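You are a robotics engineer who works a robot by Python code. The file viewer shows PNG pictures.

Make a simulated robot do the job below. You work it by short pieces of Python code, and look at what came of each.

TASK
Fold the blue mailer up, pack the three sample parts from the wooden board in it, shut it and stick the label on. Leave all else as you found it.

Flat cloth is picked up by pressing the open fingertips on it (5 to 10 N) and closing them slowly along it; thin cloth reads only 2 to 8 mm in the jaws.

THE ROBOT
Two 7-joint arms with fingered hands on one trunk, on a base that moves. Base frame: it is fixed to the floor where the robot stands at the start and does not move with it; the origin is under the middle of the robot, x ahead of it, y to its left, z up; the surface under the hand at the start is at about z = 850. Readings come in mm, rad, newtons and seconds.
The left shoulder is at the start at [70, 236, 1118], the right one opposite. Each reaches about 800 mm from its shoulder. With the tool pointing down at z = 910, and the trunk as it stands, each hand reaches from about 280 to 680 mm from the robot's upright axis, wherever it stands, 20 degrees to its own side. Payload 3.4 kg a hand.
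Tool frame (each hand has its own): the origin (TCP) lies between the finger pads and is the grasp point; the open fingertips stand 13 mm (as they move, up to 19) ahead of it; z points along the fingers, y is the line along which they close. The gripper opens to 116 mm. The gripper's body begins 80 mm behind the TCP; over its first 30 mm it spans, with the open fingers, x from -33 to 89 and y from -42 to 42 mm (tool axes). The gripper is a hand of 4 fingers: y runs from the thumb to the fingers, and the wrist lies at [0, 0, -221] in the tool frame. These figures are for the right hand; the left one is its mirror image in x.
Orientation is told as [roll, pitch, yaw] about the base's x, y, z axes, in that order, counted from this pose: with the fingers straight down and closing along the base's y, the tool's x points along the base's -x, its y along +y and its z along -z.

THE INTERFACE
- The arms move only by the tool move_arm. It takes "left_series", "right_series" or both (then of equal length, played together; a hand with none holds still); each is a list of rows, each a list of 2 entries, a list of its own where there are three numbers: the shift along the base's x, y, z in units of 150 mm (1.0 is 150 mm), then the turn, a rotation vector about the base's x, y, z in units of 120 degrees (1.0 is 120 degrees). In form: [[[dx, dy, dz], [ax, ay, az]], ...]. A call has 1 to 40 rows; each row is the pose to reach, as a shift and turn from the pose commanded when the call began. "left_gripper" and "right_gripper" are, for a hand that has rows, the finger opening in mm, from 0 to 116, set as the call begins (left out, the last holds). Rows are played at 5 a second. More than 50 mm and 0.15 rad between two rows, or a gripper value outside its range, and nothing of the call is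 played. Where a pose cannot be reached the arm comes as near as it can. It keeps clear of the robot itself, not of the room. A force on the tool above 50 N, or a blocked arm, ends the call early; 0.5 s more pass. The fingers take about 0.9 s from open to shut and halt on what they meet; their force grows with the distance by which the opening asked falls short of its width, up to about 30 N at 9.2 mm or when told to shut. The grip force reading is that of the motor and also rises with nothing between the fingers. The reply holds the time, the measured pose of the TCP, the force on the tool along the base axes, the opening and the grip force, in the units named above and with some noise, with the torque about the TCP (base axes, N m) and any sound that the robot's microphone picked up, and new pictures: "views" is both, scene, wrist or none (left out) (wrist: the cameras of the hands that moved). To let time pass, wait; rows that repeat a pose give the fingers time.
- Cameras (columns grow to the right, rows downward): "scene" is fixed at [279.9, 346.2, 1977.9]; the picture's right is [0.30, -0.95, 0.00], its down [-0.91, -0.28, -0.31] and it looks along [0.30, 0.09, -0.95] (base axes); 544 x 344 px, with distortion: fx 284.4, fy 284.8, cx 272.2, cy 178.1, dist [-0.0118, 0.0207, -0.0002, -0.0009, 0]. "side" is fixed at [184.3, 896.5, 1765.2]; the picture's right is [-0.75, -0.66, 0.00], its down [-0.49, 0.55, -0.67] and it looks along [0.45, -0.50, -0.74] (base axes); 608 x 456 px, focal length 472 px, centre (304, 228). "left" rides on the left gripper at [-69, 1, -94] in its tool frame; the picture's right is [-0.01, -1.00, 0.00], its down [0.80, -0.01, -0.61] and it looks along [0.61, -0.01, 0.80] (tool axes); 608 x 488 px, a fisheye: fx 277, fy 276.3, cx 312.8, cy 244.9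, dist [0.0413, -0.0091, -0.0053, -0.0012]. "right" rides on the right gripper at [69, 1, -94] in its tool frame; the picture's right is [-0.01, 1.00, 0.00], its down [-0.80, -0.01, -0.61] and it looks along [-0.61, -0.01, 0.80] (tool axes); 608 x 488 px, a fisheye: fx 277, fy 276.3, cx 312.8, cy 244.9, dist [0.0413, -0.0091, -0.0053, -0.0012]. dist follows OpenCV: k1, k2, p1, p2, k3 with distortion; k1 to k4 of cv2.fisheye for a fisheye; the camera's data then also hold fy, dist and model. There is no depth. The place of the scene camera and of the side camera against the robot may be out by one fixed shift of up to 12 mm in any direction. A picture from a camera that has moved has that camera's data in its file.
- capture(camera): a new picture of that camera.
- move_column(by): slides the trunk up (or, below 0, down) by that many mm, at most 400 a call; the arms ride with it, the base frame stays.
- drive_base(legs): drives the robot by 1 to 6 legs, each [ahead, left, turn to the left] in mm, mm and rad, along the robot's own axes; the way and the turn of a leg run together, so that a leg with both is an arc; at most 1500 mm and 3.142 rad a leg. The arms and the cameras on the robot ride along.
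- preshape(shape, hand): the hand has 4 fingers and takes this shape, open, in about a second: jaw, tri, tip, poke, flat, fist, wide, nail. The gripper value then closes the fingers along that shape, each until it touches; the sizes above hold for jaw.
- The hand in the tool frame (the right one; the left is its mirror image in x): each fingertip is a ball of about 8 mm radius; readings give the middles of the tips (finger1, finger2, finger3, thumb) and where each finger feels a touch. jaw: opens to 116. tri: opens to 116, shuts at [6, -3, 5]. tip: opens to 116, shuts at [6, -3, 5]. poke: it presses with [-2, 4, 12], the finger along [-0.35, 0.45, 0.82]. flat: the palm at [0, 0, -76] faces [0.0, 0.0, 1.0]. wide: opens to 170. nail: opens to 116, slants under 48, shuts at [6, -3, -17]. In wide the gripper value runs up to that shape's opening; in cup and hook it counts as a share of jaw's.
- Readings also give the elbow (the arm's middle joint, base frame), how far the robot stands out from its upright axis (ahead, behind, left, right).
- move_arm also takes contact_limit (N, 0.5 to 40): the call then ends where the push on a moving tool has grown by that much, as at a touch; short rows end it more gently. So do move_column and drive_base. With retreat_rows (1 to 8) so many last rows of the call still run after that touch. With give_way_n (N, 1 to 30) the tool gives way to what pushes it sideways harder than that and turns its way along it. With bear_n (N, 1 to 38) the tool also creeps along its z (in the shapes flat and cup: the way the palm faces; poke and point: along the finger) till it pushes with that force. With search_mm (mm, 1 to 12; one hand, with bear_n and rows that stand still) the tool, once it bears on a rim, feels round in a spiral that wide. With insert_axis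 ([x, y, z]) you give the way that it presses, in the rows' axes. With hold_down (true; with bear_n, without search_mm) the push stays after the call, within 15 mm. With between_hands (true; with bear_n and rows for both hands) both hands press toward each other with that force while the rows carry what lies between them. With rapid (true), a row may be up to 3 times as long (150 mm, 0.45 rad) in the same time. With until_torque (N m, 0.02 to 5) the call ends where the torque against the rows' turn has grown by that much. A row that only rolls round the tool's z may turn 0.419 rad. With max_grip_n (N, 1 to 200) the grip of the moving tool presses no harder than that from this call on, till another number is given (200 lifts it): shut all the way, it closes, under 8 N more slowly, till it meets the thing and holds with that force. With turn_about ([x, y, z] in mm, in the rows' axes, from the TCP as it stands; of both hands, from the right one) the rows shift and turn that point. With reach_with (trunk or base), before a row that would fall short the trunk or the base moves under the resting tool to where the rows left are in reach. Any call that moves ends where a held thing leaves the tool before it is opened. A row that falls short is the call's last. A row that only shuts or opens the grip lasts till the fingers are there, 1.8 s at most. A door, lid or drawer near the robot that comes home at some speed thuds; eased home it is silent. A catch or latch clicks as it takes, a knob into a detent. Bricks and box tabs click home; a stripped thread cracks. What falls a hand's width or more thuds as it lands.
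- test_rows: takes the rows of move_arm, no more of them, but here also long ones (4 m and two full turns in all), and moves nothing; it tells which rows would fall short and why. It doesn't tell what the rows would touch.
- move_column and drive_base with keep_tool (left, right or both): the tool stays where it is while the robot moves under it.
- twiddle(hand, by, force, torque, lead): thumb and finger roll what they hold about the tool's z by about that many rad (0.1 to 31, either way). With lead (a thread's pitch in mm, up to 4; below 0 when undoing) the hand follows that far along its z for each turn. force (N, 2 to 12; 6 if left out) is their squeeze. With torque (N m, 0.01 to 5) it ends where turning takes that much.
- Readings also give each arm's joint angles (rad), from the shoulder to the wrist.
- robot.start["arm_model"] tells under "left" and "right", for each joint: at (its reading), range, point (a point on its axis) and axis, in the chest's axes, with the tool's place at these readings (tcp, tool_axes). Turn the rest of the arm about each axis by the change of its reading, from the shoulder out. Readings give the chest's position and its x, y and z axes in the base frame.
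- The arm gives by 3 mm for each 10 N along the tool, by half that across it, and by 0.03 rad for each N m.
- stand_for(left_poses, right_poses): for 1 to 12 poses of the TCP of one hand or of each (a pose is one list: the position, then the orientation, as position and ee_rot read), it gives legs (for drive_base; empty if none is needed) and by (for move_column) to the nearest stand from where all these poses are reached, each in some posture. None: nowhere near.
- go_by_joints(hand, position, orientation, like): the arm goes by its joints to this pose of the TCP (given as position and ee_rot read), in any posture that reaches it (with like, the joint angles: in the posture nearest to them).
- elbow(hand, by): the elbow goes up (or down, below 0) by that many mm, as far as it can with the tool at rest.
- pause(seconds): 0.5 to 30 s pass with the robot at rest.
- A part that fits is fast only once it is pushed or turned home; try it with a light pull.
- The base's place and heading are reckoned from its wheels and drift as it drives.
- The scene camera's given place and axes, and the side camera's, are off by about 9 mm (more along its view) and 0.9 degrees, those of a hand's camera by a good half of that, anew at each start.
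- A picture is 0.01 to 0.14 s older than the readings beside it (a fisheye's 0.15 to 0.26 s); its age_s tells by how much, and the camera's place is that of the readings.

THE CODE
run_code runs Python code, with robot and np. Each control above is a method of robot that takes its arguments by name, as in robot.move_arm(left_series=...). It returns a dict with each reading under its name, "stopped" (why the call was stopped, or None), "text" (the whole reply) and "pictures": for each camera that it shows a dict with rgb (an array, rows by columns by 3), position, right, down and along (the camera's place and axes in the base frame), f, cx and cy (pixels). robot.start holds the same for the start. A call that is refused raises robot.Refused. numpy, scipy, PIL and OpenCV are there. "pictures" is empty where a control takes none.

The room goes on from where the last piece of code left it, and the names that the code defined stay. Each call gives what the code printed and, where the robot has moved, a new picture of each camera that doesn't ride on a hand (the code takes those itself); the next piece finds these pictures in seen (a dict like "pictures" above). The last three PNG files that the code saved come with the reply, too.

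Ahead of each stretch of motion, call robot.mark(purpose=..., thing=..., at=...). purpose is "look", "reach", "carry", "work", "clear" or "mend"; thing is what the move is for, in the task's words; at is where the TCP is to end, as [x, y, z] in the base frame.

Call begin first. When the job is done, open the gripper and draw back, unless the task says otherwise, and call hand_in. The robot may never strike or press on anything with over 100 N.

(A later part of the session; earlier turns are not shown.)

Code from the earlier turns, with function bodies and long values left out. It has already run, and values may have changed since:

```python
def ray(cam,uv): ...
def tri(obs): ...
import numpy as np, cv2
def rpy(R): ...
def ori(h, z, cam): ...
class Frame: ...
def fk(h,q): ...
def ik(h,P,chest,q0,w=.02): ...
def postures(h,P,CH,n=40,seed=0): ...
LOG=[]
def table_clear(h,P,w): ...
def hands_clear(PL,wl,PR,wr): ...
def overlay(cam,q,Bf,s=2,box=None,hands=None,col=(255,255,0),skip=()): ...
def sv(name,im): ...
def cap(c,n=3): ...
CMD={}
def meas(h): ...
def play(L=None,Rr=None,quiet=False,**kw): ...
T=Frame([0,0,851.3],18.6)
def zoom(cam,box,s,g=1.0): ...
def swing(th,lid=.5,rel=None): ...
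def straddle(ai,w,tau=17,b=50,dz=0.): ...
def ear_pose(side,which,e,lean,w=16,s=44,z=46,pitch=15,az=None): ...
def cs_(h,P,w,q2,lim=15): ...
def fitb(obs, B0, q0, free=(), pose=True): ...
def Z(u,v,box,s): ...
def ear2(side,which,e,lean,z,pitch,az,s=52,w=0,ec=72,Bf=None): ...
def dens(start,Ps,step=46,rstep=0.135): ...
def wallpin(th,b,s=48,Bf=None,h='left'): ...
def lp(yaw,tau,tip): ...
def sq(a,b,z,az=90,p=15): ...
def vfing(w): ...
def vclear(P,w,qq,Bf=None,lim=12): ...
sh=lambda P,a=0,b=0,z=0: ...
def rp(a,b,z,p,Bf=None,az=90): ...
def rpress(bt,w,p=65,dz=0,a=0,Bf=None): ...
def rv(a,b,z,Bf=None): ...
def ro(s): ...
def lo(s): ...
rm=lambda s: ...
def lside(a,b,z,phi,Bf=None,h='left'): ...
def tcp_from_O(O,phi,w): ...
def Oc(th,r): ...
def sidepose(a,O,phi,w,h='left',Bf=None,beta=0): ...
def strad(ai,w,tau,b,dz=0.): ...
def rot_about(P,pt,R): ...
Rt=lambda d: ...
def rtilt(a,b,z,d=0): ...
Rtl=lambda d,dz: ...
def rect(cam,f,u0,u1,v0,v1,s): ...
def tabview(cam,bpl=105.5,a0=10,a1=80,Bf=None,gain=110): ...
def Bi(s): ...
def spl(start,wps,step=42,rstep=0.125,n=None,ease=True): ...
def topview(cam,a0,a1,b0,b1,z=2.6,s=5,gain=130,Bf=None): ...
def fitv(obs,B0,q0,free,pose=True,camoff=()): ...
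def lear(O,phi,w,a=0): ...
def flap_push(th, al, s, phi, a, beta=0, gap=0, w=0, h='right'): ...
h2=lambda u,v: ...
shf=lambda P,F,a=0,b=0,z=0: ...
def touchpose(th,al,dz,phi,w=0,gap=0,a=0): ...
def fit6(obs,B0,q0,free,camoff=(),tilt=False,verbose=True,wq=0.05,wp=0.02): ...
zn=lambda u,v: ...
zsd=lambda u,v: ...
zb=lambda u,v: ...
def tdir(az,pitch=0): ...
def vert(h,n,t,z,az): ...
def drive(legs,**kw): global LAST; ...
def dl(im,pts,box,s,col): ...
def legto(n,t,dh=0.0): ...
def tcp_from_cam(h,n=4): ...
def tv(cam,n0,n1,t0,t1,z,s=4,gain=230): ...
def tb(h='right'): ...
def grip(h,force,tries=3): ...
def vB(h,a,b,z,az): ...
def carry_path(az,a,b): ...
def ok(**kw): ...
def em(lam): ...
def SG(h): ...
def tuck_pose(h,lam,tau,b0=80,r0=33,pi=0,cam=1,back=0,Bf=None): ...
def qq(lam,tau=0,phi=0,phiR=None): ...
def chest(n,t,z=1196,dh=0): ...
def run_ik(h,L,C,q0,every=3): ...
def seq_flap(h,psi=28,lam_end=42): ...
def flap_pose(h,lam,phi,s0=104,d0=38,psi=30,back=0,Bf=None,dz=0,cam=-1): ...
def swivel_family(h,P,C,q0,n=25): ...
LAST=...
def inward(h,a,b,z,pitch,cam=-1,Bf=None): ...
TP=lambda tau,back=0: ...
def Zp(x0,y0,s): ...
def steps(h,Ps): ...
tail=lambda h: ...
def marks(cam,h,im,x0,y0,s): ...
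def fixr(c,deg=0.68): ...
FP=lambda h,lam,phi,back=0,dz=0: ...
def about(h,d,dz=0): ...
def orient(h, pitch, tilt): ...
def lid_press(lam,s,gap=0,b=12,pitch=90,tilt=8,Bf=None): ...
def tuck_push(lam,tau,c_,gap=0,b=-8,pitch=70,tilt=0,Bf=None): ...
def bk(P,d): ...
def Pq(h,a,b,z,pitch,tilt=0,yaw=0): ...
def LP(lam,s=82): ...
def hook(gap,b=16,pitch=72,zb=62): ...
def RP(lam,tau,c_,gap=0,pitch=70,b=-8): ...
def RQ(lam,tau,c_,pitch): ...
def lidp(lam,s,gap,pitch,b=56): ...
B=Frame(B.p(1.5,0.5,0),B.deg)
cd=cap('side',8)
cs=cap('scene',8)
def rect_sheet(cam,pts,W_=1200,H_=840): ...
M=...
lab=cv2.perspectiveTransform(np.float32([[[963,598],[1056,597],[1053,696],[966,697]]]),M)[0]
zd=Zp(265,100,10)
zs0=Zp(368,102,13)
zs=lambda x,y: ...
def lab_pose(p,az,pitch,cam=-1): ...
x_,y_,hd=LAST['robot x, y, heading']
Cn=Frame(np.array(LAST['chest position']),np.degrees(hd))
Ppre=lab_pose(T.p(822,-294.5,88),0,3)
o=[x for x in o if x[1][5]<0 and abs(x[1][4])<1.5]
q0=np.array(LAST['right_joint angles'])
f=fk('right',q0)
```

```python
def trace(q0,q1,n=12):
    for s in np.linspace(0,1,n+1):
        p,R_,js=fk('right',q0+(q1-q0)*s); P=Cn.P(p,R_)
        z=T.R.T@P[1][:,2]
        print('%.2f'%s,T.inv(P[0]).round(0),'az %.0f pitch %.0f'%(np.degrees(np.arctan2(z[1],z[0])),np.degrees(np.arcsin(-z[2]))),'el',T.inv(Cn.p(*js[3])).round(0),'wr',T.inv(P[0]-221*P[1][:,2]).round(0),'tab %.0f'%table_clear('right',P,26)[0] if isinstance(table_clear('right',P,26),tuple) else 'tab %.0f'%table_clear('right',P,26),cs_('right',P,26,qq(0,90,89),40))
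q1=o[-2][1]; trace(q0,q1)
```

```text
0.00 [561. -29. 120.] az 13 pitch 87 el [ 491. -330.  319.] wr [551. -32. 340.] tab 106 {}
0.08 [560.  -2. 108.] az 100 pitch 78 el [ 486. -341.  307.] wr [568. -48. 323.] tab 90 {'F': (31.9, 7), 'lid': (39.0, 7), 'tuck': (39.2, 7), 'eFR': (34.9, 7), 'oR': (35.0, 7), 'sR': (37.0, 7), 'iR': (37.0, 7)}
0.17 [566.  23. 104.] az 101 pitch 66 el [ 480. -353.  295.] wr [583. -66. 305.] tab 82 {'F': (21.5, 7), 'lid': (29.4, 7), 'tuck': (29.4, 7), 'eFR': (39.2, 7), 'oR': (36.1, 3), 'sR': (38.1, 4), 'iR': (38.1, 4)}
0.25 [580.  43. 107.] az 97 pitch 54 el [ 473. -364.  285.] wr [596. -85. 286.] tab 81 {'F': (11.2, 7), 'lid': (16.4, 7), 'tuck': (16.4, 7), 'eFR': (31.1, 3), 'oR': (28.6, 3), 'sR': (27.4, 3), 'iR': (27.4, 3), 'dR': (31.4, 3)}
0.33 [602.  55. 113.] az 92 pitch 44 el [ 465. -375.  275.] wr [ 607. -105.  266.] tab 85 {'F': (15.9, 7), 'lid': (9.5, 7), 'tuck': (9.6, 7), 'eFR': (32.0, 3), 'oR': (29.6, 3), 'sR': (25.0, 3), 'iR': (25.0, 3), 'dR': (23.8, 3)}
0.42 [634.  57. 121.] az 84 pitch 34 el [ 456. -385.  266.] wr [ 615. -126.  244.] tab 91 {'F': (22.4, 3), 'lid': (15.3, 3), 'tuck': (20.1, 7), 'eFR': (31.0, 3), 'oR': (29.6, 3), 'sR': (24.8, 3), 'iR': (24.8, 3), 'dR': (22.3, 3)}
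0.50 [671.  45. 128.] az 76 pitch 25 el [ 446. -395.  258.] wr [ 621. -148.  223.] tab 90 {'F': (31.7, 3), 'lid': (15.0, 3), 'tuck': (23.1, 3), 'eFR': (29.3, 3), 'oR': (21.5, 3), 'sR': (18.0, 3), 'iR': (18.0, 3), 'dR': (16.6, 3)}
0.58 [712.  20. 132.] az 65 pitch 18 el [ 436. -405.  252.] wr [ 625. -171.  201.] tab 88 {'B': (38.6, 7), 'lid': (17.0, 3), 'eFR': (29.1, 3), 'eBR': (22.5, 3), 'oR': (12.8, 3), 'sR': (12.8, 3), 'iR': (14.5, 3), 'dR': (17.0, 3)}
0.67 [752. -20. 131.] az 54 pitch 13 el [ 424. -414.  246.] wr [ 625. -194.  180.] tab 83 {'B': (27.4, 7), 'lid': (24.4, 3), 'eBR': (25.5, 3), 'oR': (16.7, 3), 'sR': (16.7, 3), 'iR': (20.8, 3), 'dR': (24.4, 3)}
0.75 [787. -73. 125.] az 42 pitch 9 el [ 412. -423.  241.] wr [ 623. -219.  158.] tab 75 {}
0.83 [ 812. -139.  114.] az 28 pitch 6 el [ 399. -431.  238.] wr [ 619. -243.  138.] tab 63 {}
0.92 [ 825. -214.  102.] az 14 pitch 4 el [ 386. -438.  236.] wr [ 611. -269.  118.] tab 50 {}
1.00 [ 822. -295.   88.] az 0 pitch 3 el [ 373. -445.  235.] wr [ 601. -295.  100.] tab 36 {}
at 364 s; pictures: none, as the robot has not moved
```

```python
q1=o[-2][1]
def lab2(n,t,z,az,pitch,caz):
    zz=tdir(az,pitch); return (T.p(n,t,z),ori('right',zz,tdir(caz,0)))
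for Pm in [lab2(690,-225,125,40,48,-50),lab2(720,-240,115,35,38,-55),lab2(745,-240,110,33,28,-57)]:
    qs=q0.copy()
    for P in dens(CMD['right'],[Pm],step=30,rstep=0.1): qs,e,er,el=ik('right',P,Cn,qs)
    print('---',qs.round(2),e,er); trace(qs,q1,6)
```

```text
--- [ 1.65  1.6  -1.58  2.07 -1.46  0.9  -0.12] 0.0009310630611746878 1.1429103438955088e-05
0.00 [ 690. -225.  125.] az 40 pitch 48 el [ 311. -468.  270.] wr [ 577. -320.  289.] tab 99 {}
0.17 [ 714. -188.  132.] az 45 pitch 36 el [ 323. -466.  268.] wr [ 588. -316.  261.] tab 103 {}
0.33 [ 742. -171.  141.] az 44 pitch 24 el [ 334. -462.  265.] wr [ 597. -312.  231.] tab 102 {}
0.50 [ 772. -175.  145.] az 38 pitch 14 el [ 345. -458.  260.] wr [ 603. -307.  199.] tab 99 {}
0.67 [ 799. -199.  139.] az 28 pitch 7 el [ 355. -454.  253.] wr [ 606. -303.  166.] tab 88 {}
0.83 [ 818. -241.  119.] az 15 pitch 4 el [ 365. -450.  245.] wr [ 605. -299.  133.] tab 67 {}
1.00 [ 822. -295.   88.] az 0 pitch 3 el [ 373. -445.  235.] wr [ 601. -295.  100.] tab 36 {}
--- [ 1.58  1.63 -1.64  2.03 -1.5   0.62 -0.13] 0.0011581008425209512 1.3331152685960028e-05
0.00 [ 720. -240.  115.] az 35 pitch 38 el [ 302. -470.  267.] wr [ 577. -340.  251.] tab 87 {}
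0.17 [ 740. -212.  125.] az 38 pitch 28 el [ 315. -467.  266.] wr [ 587. -333.  228.] tab 90 {}
0.33 [ 761. -200.  134.] az 37 pitch 19 el [ 328. -464.  262.] wr [ 594. -326.  204.] tab 92 {}
0.50 [ 784. -204.  138.] az 32 pitch 11 el [ 340. -460.  258.] wr [ 599. -318.  179.] tab 90 {}
0.67 [ 804. -223.  132.] az 23 pitch 6 el [ 352. -455.  251.] wr [ 602. -311.  153.] tab 81 {}
0.83 [ 818. -255.  115.] az 13 pitch 3 el [ 363. -450.  244.] wr [ 603. -303.  127.] tab 63 {}
1.00 [ 822. -295.   88.] az 0 pitch 3 el [ 373. -445.  235.] wr [ 601. -295.  100.] tab 36 {}
--- [ 1.51  1.61 -1.69  1.99 -1.48  0.33 -0.18] 0.0016978417760409748 1.9377462483525114e-05
0.00 [ 745. -240.  110.] az 33 pitch 28 el [ 307. -469.  265.] wr [ 581. -346.  214.] tab 76 {}
0.17 [ 760. -223.  120.] az 34 pitch 20 el [ 319. -466.  262.] wr [ 588. -338.  196.] tab 80 {}
0.33 [ 777. -218.  128.] az 31 pitch 13 el [ 331. -463.  259.] wr [ 593. -330.  178.] tab 82 {}
0.50 [ 794. -224.  130.] az 26 pitch 8 el [ 342. -459.  255.] wr [ 597. -322.  159.] tab 81 {}
0.67 [ 808. -241.  125.] az 19 pitch 4 el [ 353. -455.  249.] wr [ 600. -313.  140.] tab 73 {}
0.83 [ 819. -265.  111.] az 10 pitch 2 el [ 363. -450.  243.] wr [ 601. -304.  120.] tab 58 {}
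1.00 [ 822. -295.   88.] az 0 pitch 3 el [ 373. -445.  235.] wr [ 601. -295.  100.] tab 36 {}
at 364 s; pictures: none, as the robot has not moved
```

```python
Pm=lab2(738,-212,120,35,30,-55)
Rp=spl(CMD['right'],[lab2(640,-140,124,30,60,-25),Pm],step=42,rstep=0.13)
Hl=Pq('left',28,8,140,87)
Lp=spl(CMD['left'],[sh(CMD['left'],z=14),Hl],n=len(Rp))
print(len(Rp),steps('right',Rp),[ (i,cs_('right',P,26,qq(0,90,89),35)) for i,P in enumerate(Rp) if cs_('right',P,26,qq(0,90,89),35)],min(hands_clear(a,50,b,26) for a,b in zip(Lp,Rp)))
if ok(L=Lp,Rr=Rp):
    robot.mark(purpose="reach",thing="label on the dispenser",at=[float(x) for x in T.p(880,-294.5,85.5)])
    r=play(L=Lp,Rr=Rp)
    qs=np.array(r['right_joint angles']); print(qs); trace(qs,q1,6)
    cl=cap('left'); cd=cap('side'); qc=qq(0,90,89)
    sv('c.png',overlay(cl,qc,B,2)); sv('b.png',np.hstack([zoom(cd,(275,170,395,315),6,0.7),overlay(cd,qc,B,6,box=(275,170,395,315))]))
```

```text
13 (np.float64(23.4), np.float64(0.123)) [] 90.8
13 rows: every row is in reach
t 368.3 stopped: None ["left joints allow a turn about the tool's z of: [2.269, -3.665]", "right joints allow a turn about the tool's z of: [2.967, -2.967]", 'stops so far: 1, the hardest at 54 N']
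  left box pos [ 28.1   6.8 140.4] err [ 0.1 -1.2  0.4] 0.004 F [-0.3  0.3  0.1] T [-0.02 -0.01 -0.01] w 50.0 g 0.1
  right box pos [  33.3 -307.6  119. ] err [-0.1 -1.3 -1. ] 0.006 F [ 0.9 -0.1 -0.2] T [-0.    0.02 -0.03] w 26.6 g 0.1
[ 1.501  1.592 -1.634  2.051 -1.59   0.398 -0.051]
0.00 [ 736. -211.  120.] az 35 pitch 29 el [ 313. -468.  266.] wr [ 578. -322.  229.] tab 88 {}
0.17 [ 749. -193.  129.] az 38 pitch 21 el [ 324. -465.  263.] wr [ 586. -318.  209.] tab 89 {}
0.33 [ 767. -189.  137.] az 36 pitch 13 el [ 335. -462.  259.] wr [ 592. -314.  188.] tab 91 {}
0.50 [ 786. -199.  139.] az 30 pitch 7 el [ 345. -458.  255.] wr [ 597. -309.  167.] tab 89 {}
0.67 [ 804. -222.  132.] az 22 pitch 3 el [ 355. -454.  249.] wr [ 600. -305.  145.] tab 80 {}
0.83 [ 818. -255.  115.] az 12 pitch 2 el [ 364. -450.  243.] wr [ 601. -300.  122.] tab 62 {}
1.00 [ 822. -295.   88.] az 0 pitch 3 el [ 373. -445.  235.] wr [ 601. -295.  100.] tab 36 {}
at 368 s; pictures: scene, side, c.png, b.png
```

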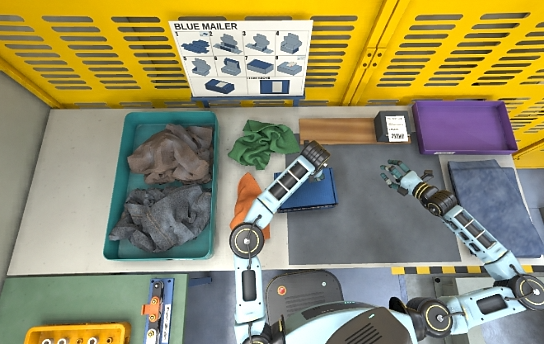

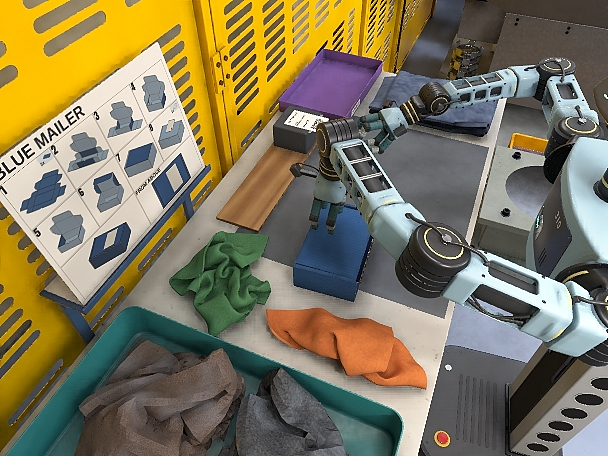

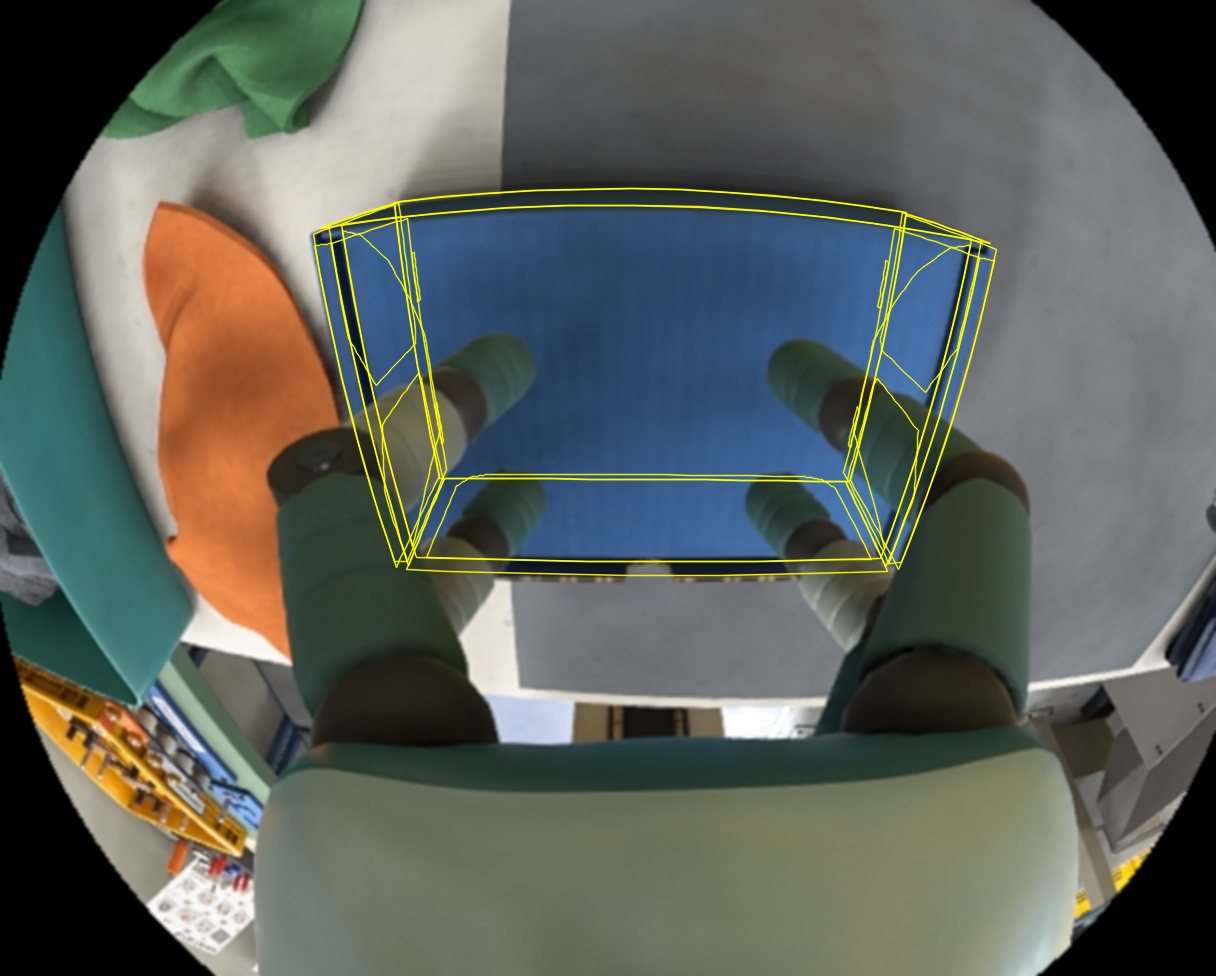

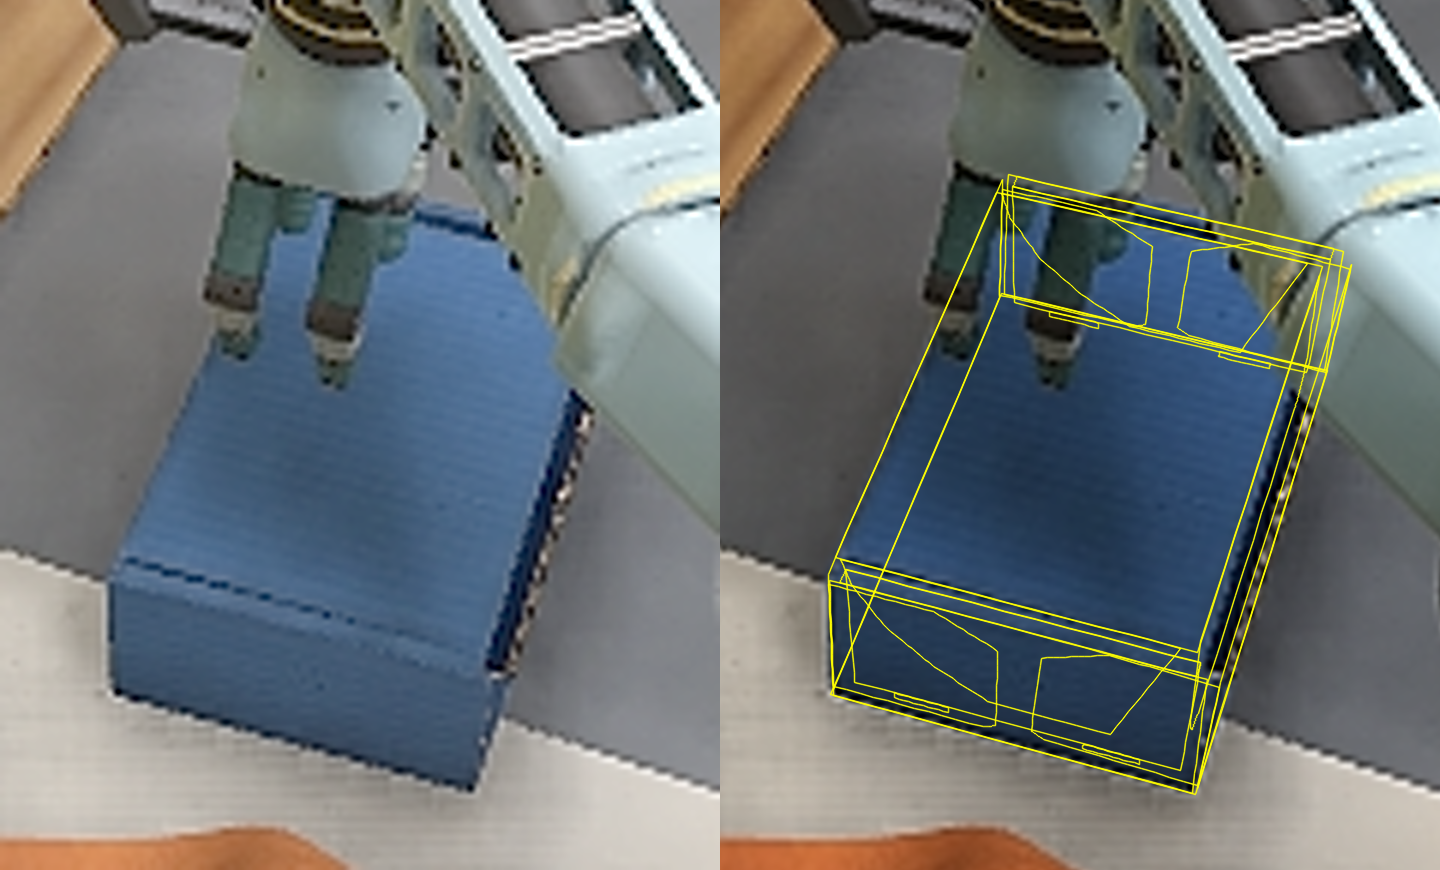

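```python
print(rpy(meas('right')[1]),LAST['right_ee_rot'])
cr0=fixr(cap('right'))
Ppre=lab_pose(T.p(824,-294.5,89),0,3)
like=[1.35,1.38,-1.8,1.82,-0.68,-0.78,-0.92]
if np.allclose(rpy(meas('right')[1]),LAST['right_ee_rot'],atol=0.01):
    r=robot.go_by_joints(hand='right',position=[float(x) for x in Ppre[0]],orientation=[float(x) for x in rpy(Ppre[1])],like=like); LAST=r; LOG.append(r)
    print(r['stopped'],r['time'],r['right_joint angles']); tb('right')
    CMD['right']=Ppre if not r['stopped'] else meas('right')
    print(T.R.T@meas('right')[1], T.inv(meas('left')[0]))
    cr=fixr(cap('right')); sv('a.png',zoom(cr,(0,0,608,488),2,0.8)); sv('b.png',zoom(cr0,(0,0,608,488),2,0.8))
```

```text
[-1.053 -0.     2.507] [-1.053, 0.0, 2.507]
None 370.0 [1.246, 1.332, -1.738, 1.827, -0.654, -0.761, -0.96]
right T [ 823.9 -293.8   88.6] elbow [ 373. -443.  235.] tips [[18.9, 20.3, 5.2], [-19.4, 21.8, 4.3], [-19.5, -22.1, 4.2], [19.4, -21.0, 5.0]]
[[ 0.006 -0.048  0.999]
 [-1.    -0.002  0.005]
 [ 0.002 -0.999 -0.048]] [706.553  99.537 140.4  ]
at 370 s; pictures: scene, side, a.png, b.png
```

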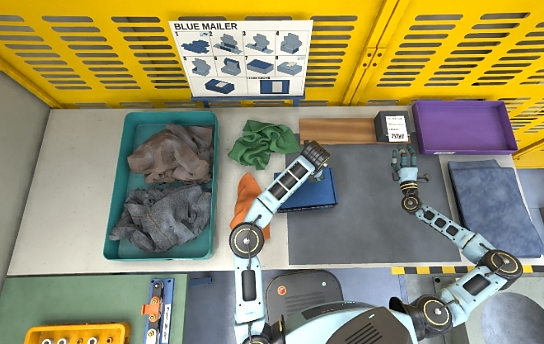

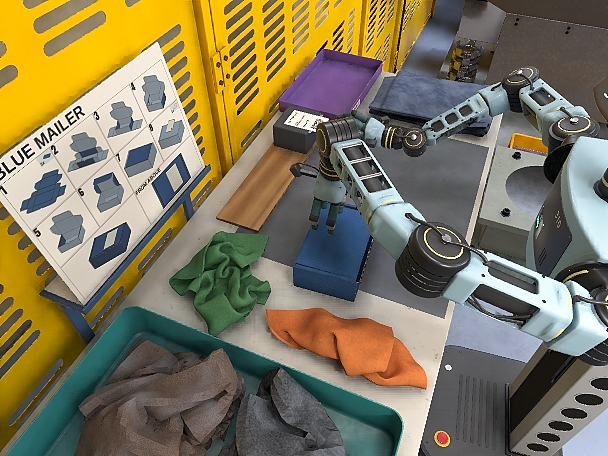

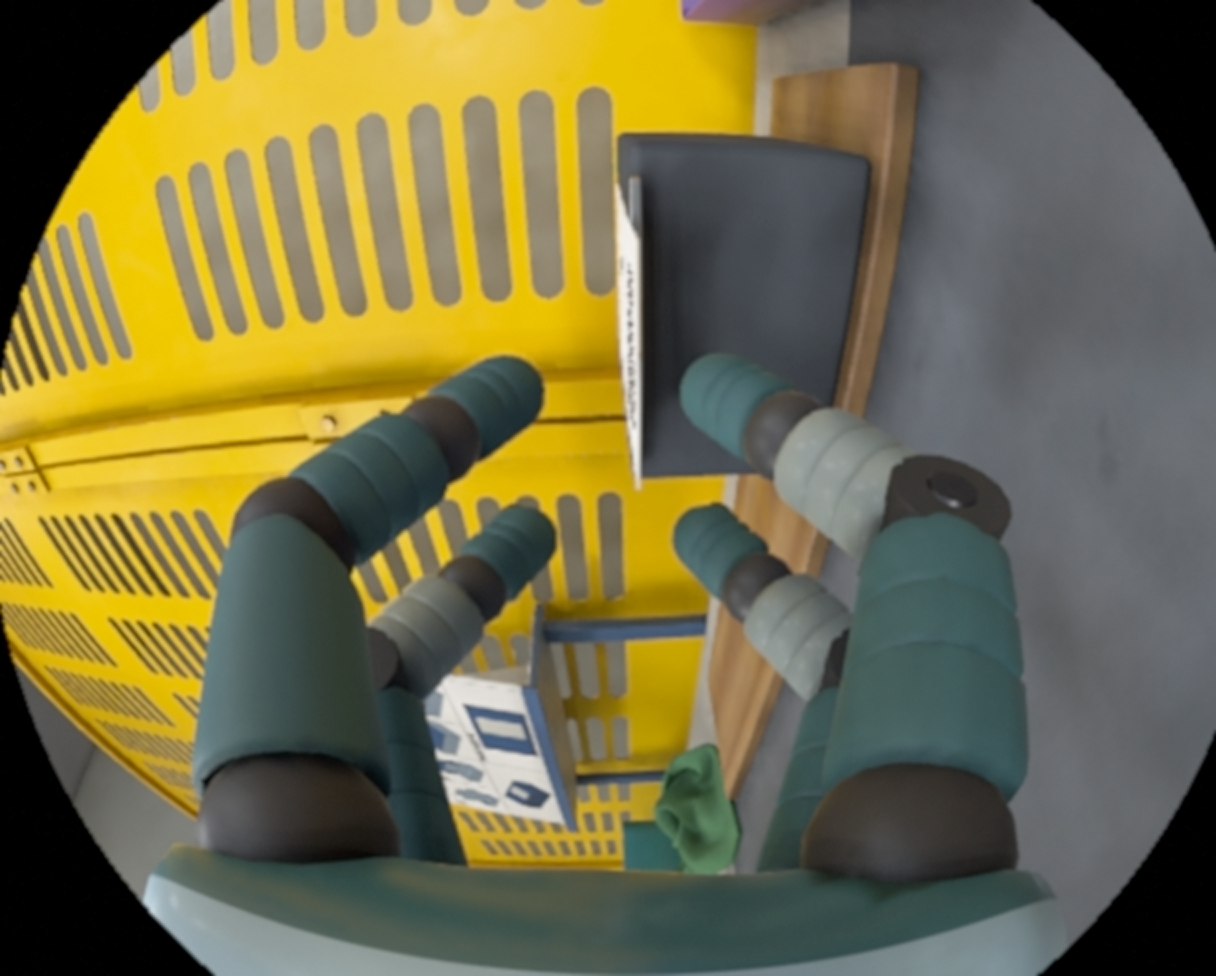

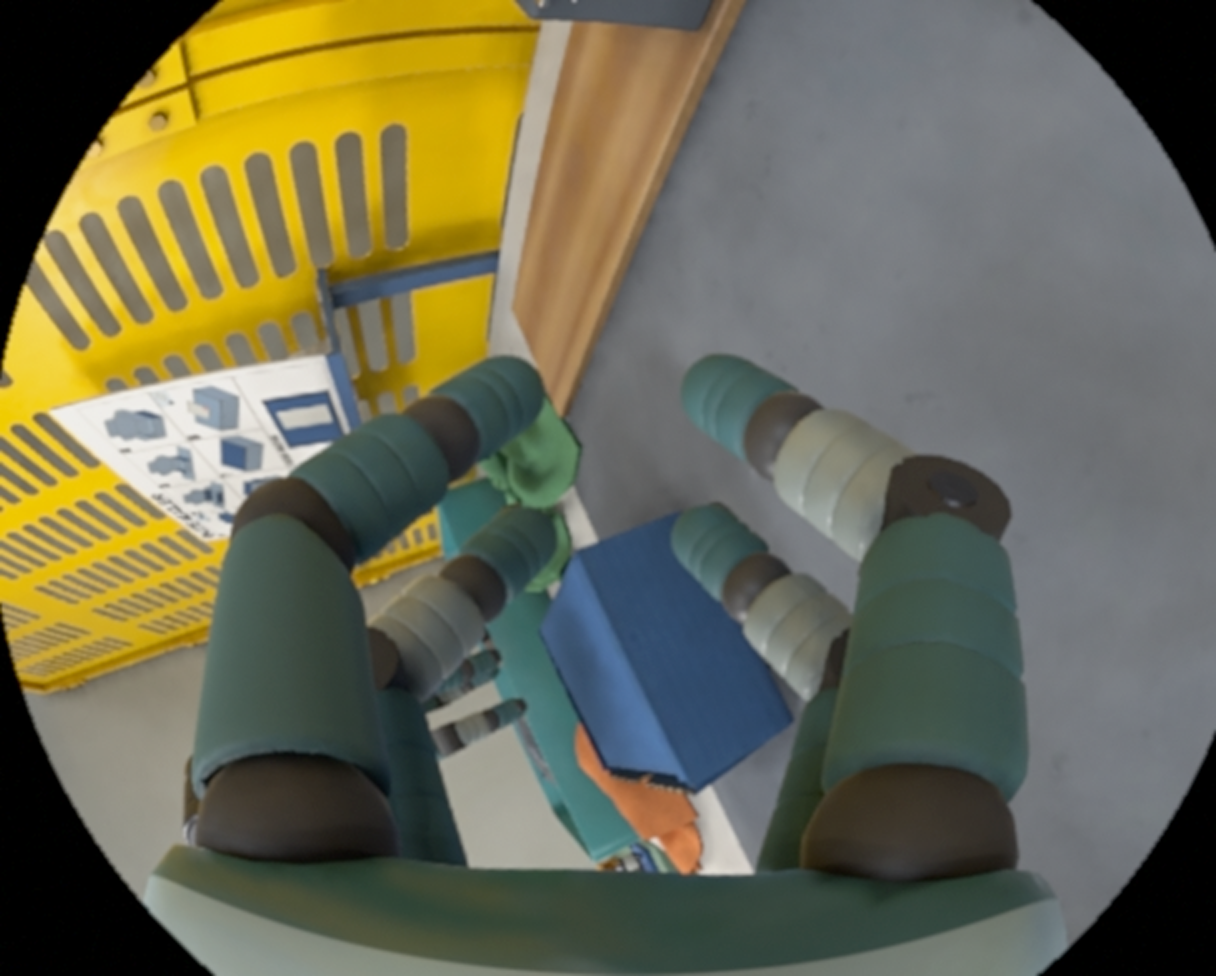

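```python
cs=cap('scene',6); cd=cap('side',6)
sv('a.png',zoom(cr,(280,55,360,255),6,0.8)); sv('c.png',zoom(cs,(368,102,428,182),13,0.8))
print(T.inv(cr['position']).round(1))
def hitn(cam,uv,n):
    d=ray(cam,uv); d=d[1] if isinstance(d,tuple) else d
    o=T.inv(cam['position']); d=T.R.T@d; return o+d*(n-o[0])/d[0]
for nm,uv,n in [('FL',(319,243.5),865),('FR',(319.5,114),865),('BR',(308.3,92),980.5),('barR',(317,89),897),('dispFRtop',(311,66.5),905),('dispFRbot',(433,78),905),('dispFLbot',(375,236),905)]:
    print(nm,hitn(cr,uv,n).round(1))
```

```text
[ 734.5 -362.5   89.4]
FL [ 865.  -260.4   80. ]
FR [ 865.  -336.2   80.1]
BR [ 980.5 -332.7   81.5]
barR [ 897.  -344.5   79.3]
dispFRtop [ 905.  -357.1   82.2]
dispFRbot [ 905.  -355.2    7.4]
dispFLbot [ 905.  -234.6   32.9]
at 370 s; pictures: a.png, c.png
```

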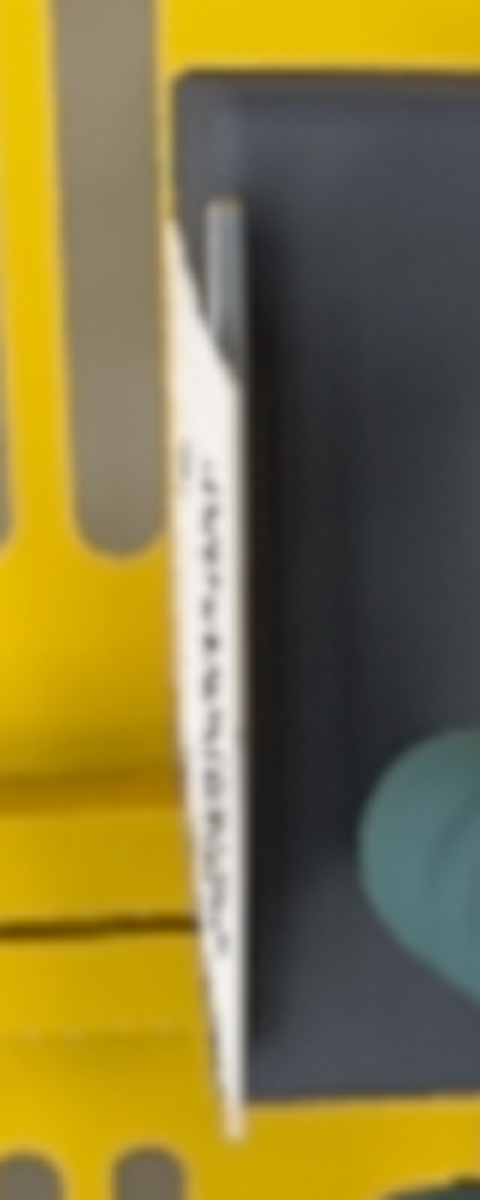

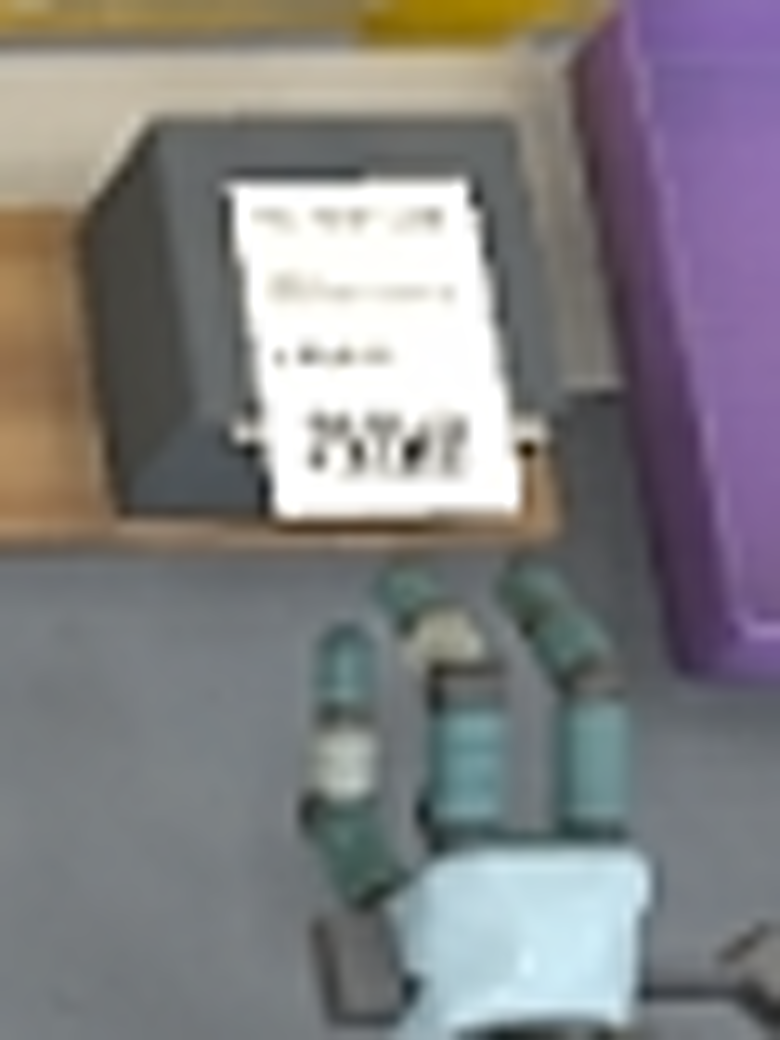

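```python
LPp=lambda n,z,pitch=2,t=-296: lab_pose(T.p(n,t,z),0,pitch)
Rp=[LPp(840,83.5,2.5),LPp(859,81),LPp(871,80.7),LPp(874,80.7)]
if ok(Rr=Rp):
    robot.mark(purpose="reach",thing="label on the dispenser",at=[float(x) for x in Rp[-1][0]])
    r=play(Rr=Rp,right_gripper=18); tb('right'); print(r.get('right_touch'))
    cr=fixr(cap('right')); sv('a.png',zoom(cr,(200,40,420,340),4,0.8))
```

```text
4 rows: every row is in reach
t 371.1 stopped: None ["right joints allow a turn about the tool's z of: [6.283, -2.443]", 'stops so far: 1, the hardest at 54 N']
  left box pos [ 28.2   6.7 140.4] err [ 0.2 -1.3  0.4] 0.004 F [-0.1  0.3 -0.2] T [ 0.    0.03 -0.02] w 50.0 g 0.1
  right box pos [ 161.9 -401.8   79.5] err [-0.  -0.5 -1.2] 0.008 F [-0.5  0.4  0.8] T [-0.01  0.   -0.03] w 17.8 g 0.0
right T [ 874.  -296.5   79.5] elbow [ 406. -422.  225.] tips [[18.7, 17.4, 4.2], [-19.7, 16.9, 4.9], [-18.9, -16.7, 3.8], [18.6, -17.0, 5.1]]
None
at 371 s; pictures: scene, side, a.png
```

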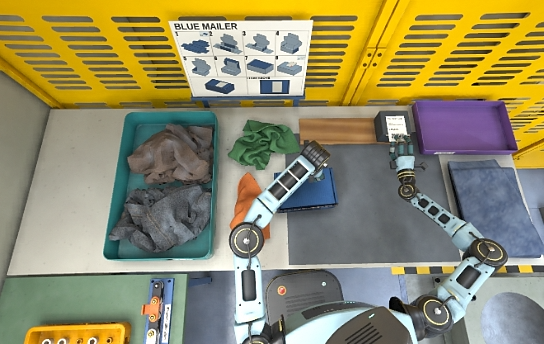

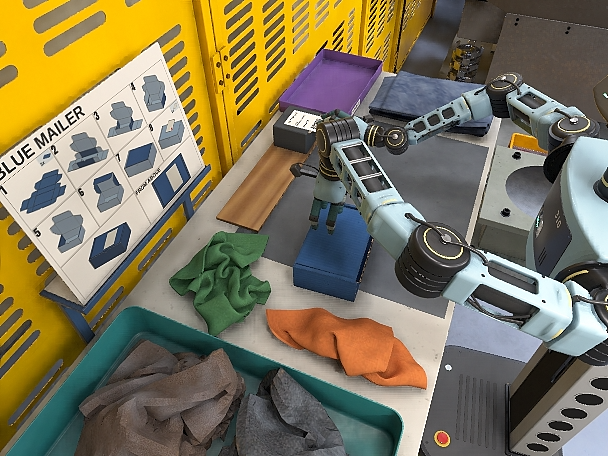

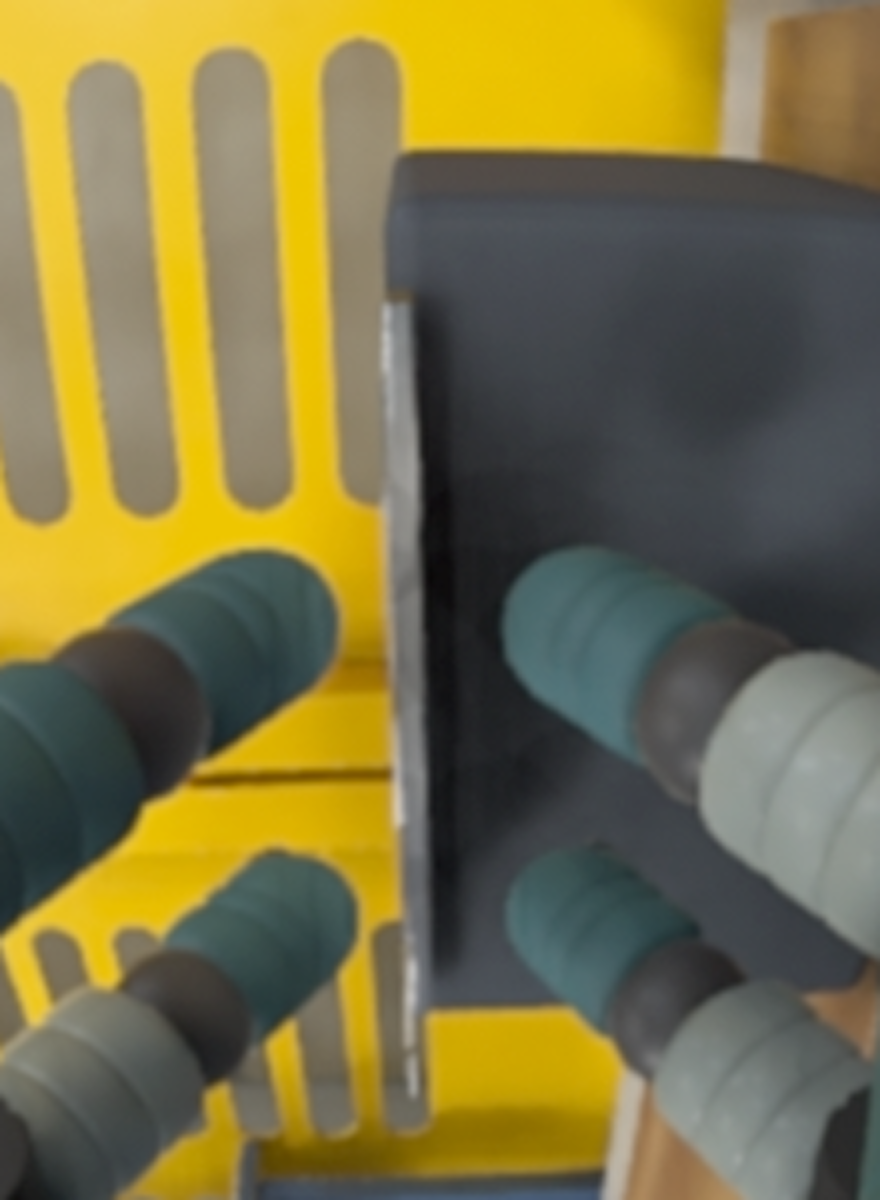

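```python
for n_ in (863,866,869): print(n_,hitn(cr,(302.9,313.6),n_).round(1))
print(hitn(cr,(299.3,114.5),897).round(1), hitn(cr,(299.3,114.5),893).round(1))
cs=cap('scene',6); sv('c.png',zoom(cs,(368,102,428,182),13,0.8))
```

```text
863 [ 863.  -262.5   80.4]
866 [ 866.  -258.7   80.5]
869 [ 869.  -254.8   80.6]
[ 897.  -341.3   79.3] [ 893.  -342.1   79.3]
at 371 s; pictures: c.png
```

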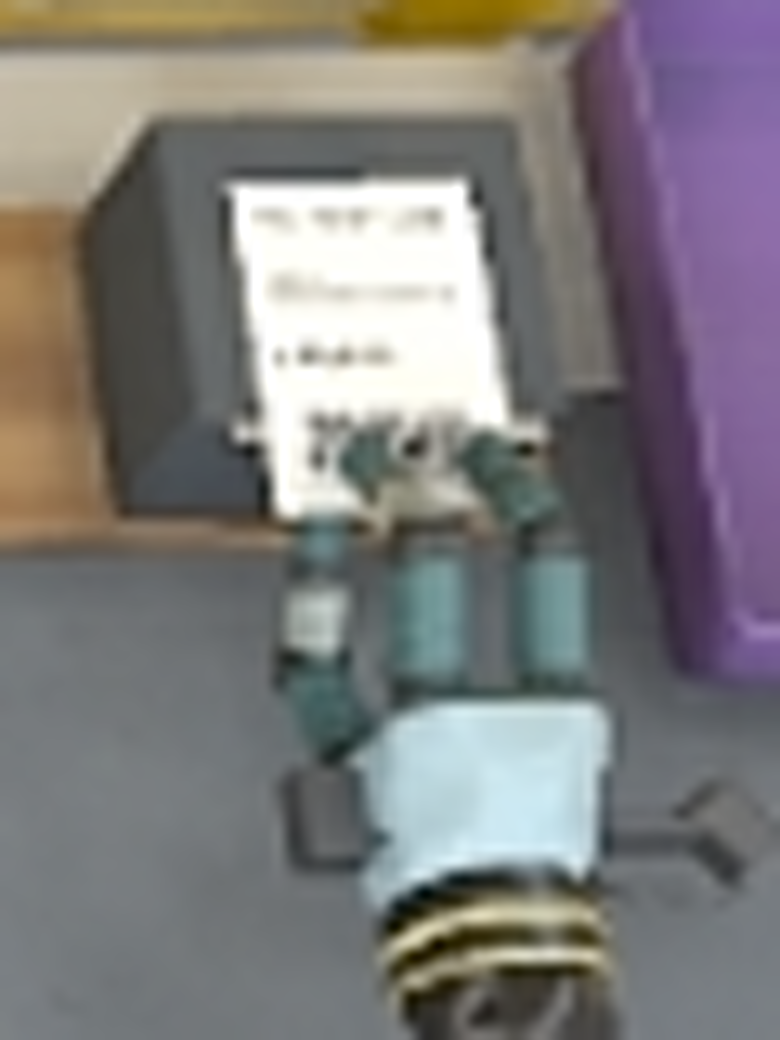

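```python
Pg=LPp(873.5,82.2)
r=play(Rr=[Pg],right_gripper=0,max_grip_n=9); tb('right'); print(r.get('right_touch'),r['right_contact_force'])
cr=fixr(cap('right')); sv('a.png',zoom(cr,(200,40,420,340),4,0.8))
```

```text
t 371.8 stopped: None ['right_touch: [-, -, -, [19.0, -0.9, 4.9]]', "right joints allow a turn about the tool's z of: [6.283, -2.443]", 'stops so far: 1, the hardest at 54 N']
  left box pos [ 28.1   6.8 140.4] err [ 0.1 -1.2  0.4] 0.004 F [-0.1 -0.2  1.2] T [ 0.02 -0.04 -0.04] w 50.0 g 0.0
  right box pos [ 161.8 -401.    83. ] err [0.4 0.3 0.8] 0.004 F [0.  0.3 0.5] T [0.   0.   0.04] w 2.4 g 0.1
right T [ 873.8 -295.7   83. ] elbow [ 407. -422.  226.] tips [[18.8, 11.0, 4.0], [-19.2, 9.0, 4.6], [-19.1, -10.6, 3.7], [18.8, -9.2, 5.3]]
[None, None, None, [19.0, -0.9, 4.9]] [-0.1, 0.3, 0.5]
at 372 s; pictures: scene, side, a.png
```

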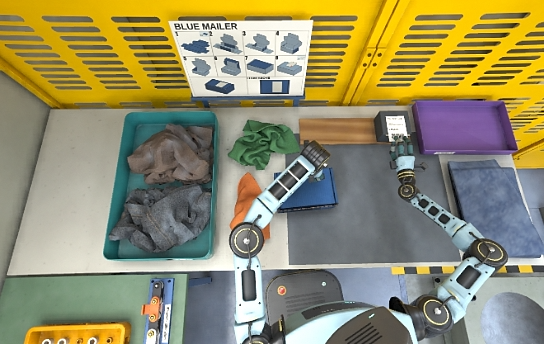

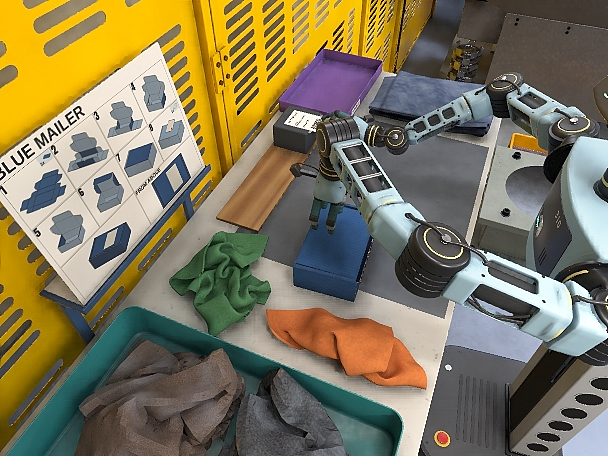

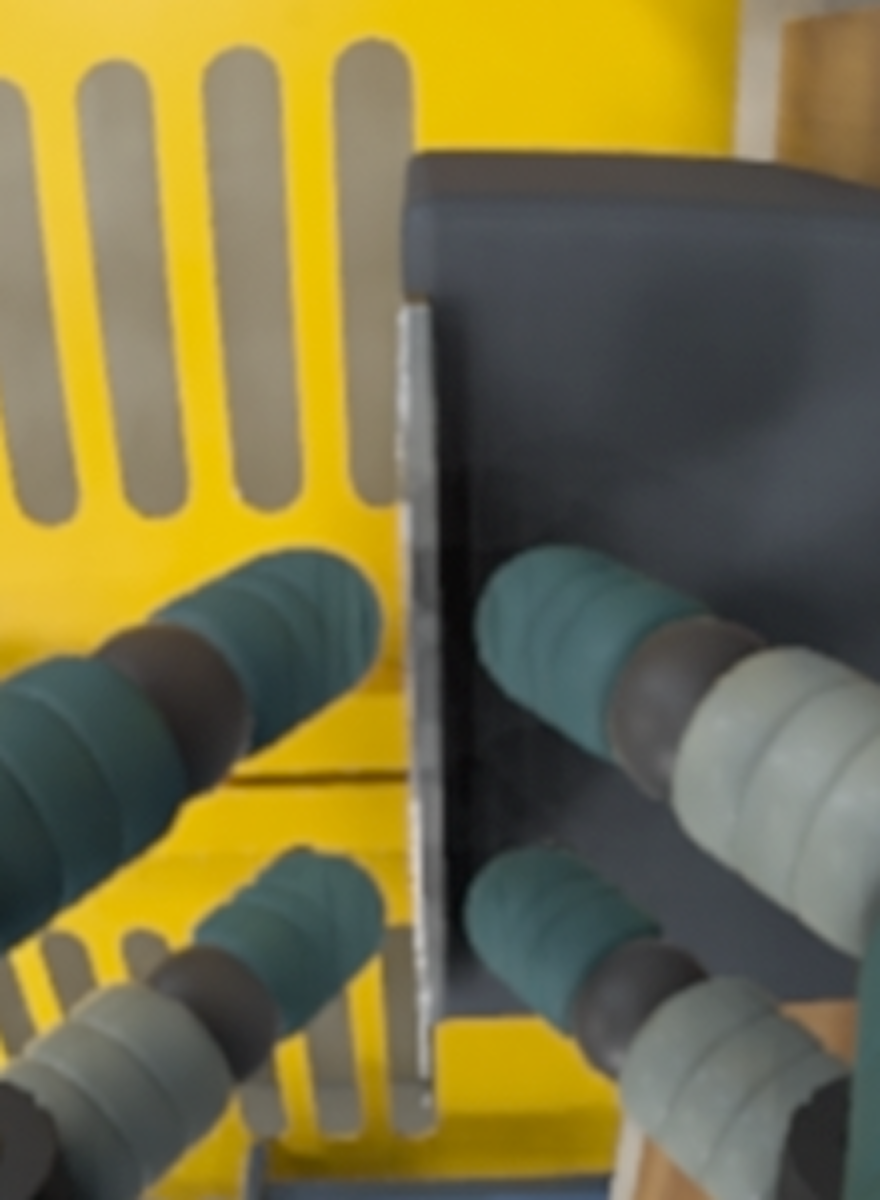

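```python
c_=robot.capture(camera='right'); print([k for k in c_.keys()][:40]); print({k:c_[k] for k in c_ if 'right_' in k and k not in('pictures',)})
cr=fixr(cap('right')); sv('a.png',zoom(cr,(200,40,420,340),4,0.8))
```

```text
['stopped', 'text', 'taken', 'pictures']
{}
at 372 s; pictures: a.png
```

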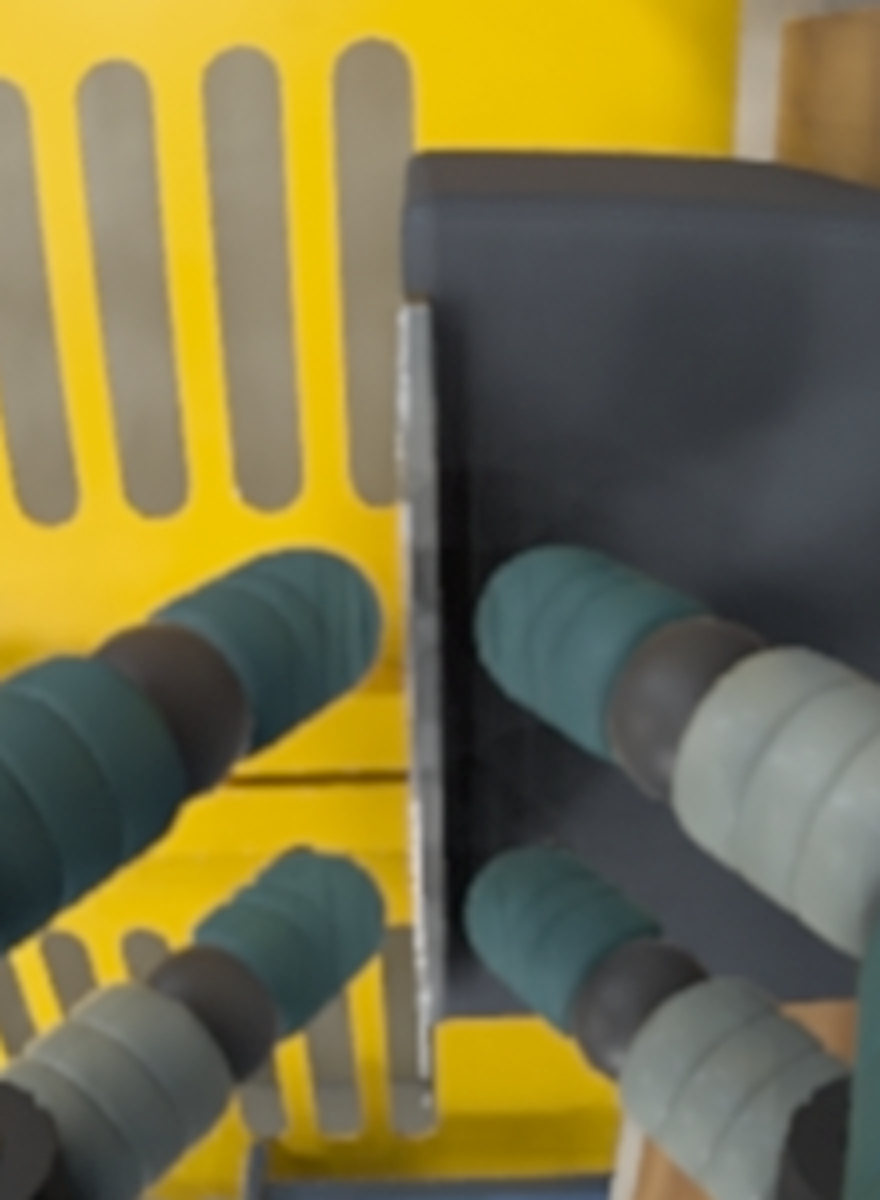

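```python
r=grip('right',9,tries=2); print(r.get('right_touch'),r['right_contact_force'])
cr=fixr(cap('right')); sv('a.png',zoom(cr,(200,40,420,340),4,0.8))
```

```text
t 372.5 stopped: None ['left_mean force: [-0.39, 0.14, 0.52]', 'right_mean force: [-0.14, 0.01, 1.74]', 'right_touch: [[19.2, -0.2, 3.3], [-19.1, -0.7, 3.5], [-18.8, -0.6, 3.7], [19.2, -1.3, 4.9]]', "right joints allow a turn about the tool's z of: [6.283, -2.443]", 'stops so far: 1, the hardest at 54 N']
  left box pos [ 28.    6.9 140.4] err [ 0.  -1.1  0.4] 0.004 F [-0.4  0.1 -0.3] T [-0.01  0.01  0.01] w 50.0 g 0.1
  right box pos [ 161.9 -401.1   83.5] err [0.5 0.3 1.3] 0.004 F [ 0.8 -0.4  2.6] T [-0.06 -0.01 -0.03] w 0.0 g 8.6
right T [ 873.9 -295.7   83.5] elbow [ 407. -420.  227.] tips [[18.8, 4.8, 4.3], [-19.1, 5.1, 5.0], [-19.1, -7.9, 3.8], [19.2, -5.3, 5.1]]
[[19.2, -0.2, 3.3], [-19.1, -0.7, 3.5], [-18.8, -0.6, 3.7], [19.2, -1.3, 4.9]] [0.9, 0.0, 2.6]
at 373 s; pictures: scene, side, a.png
```

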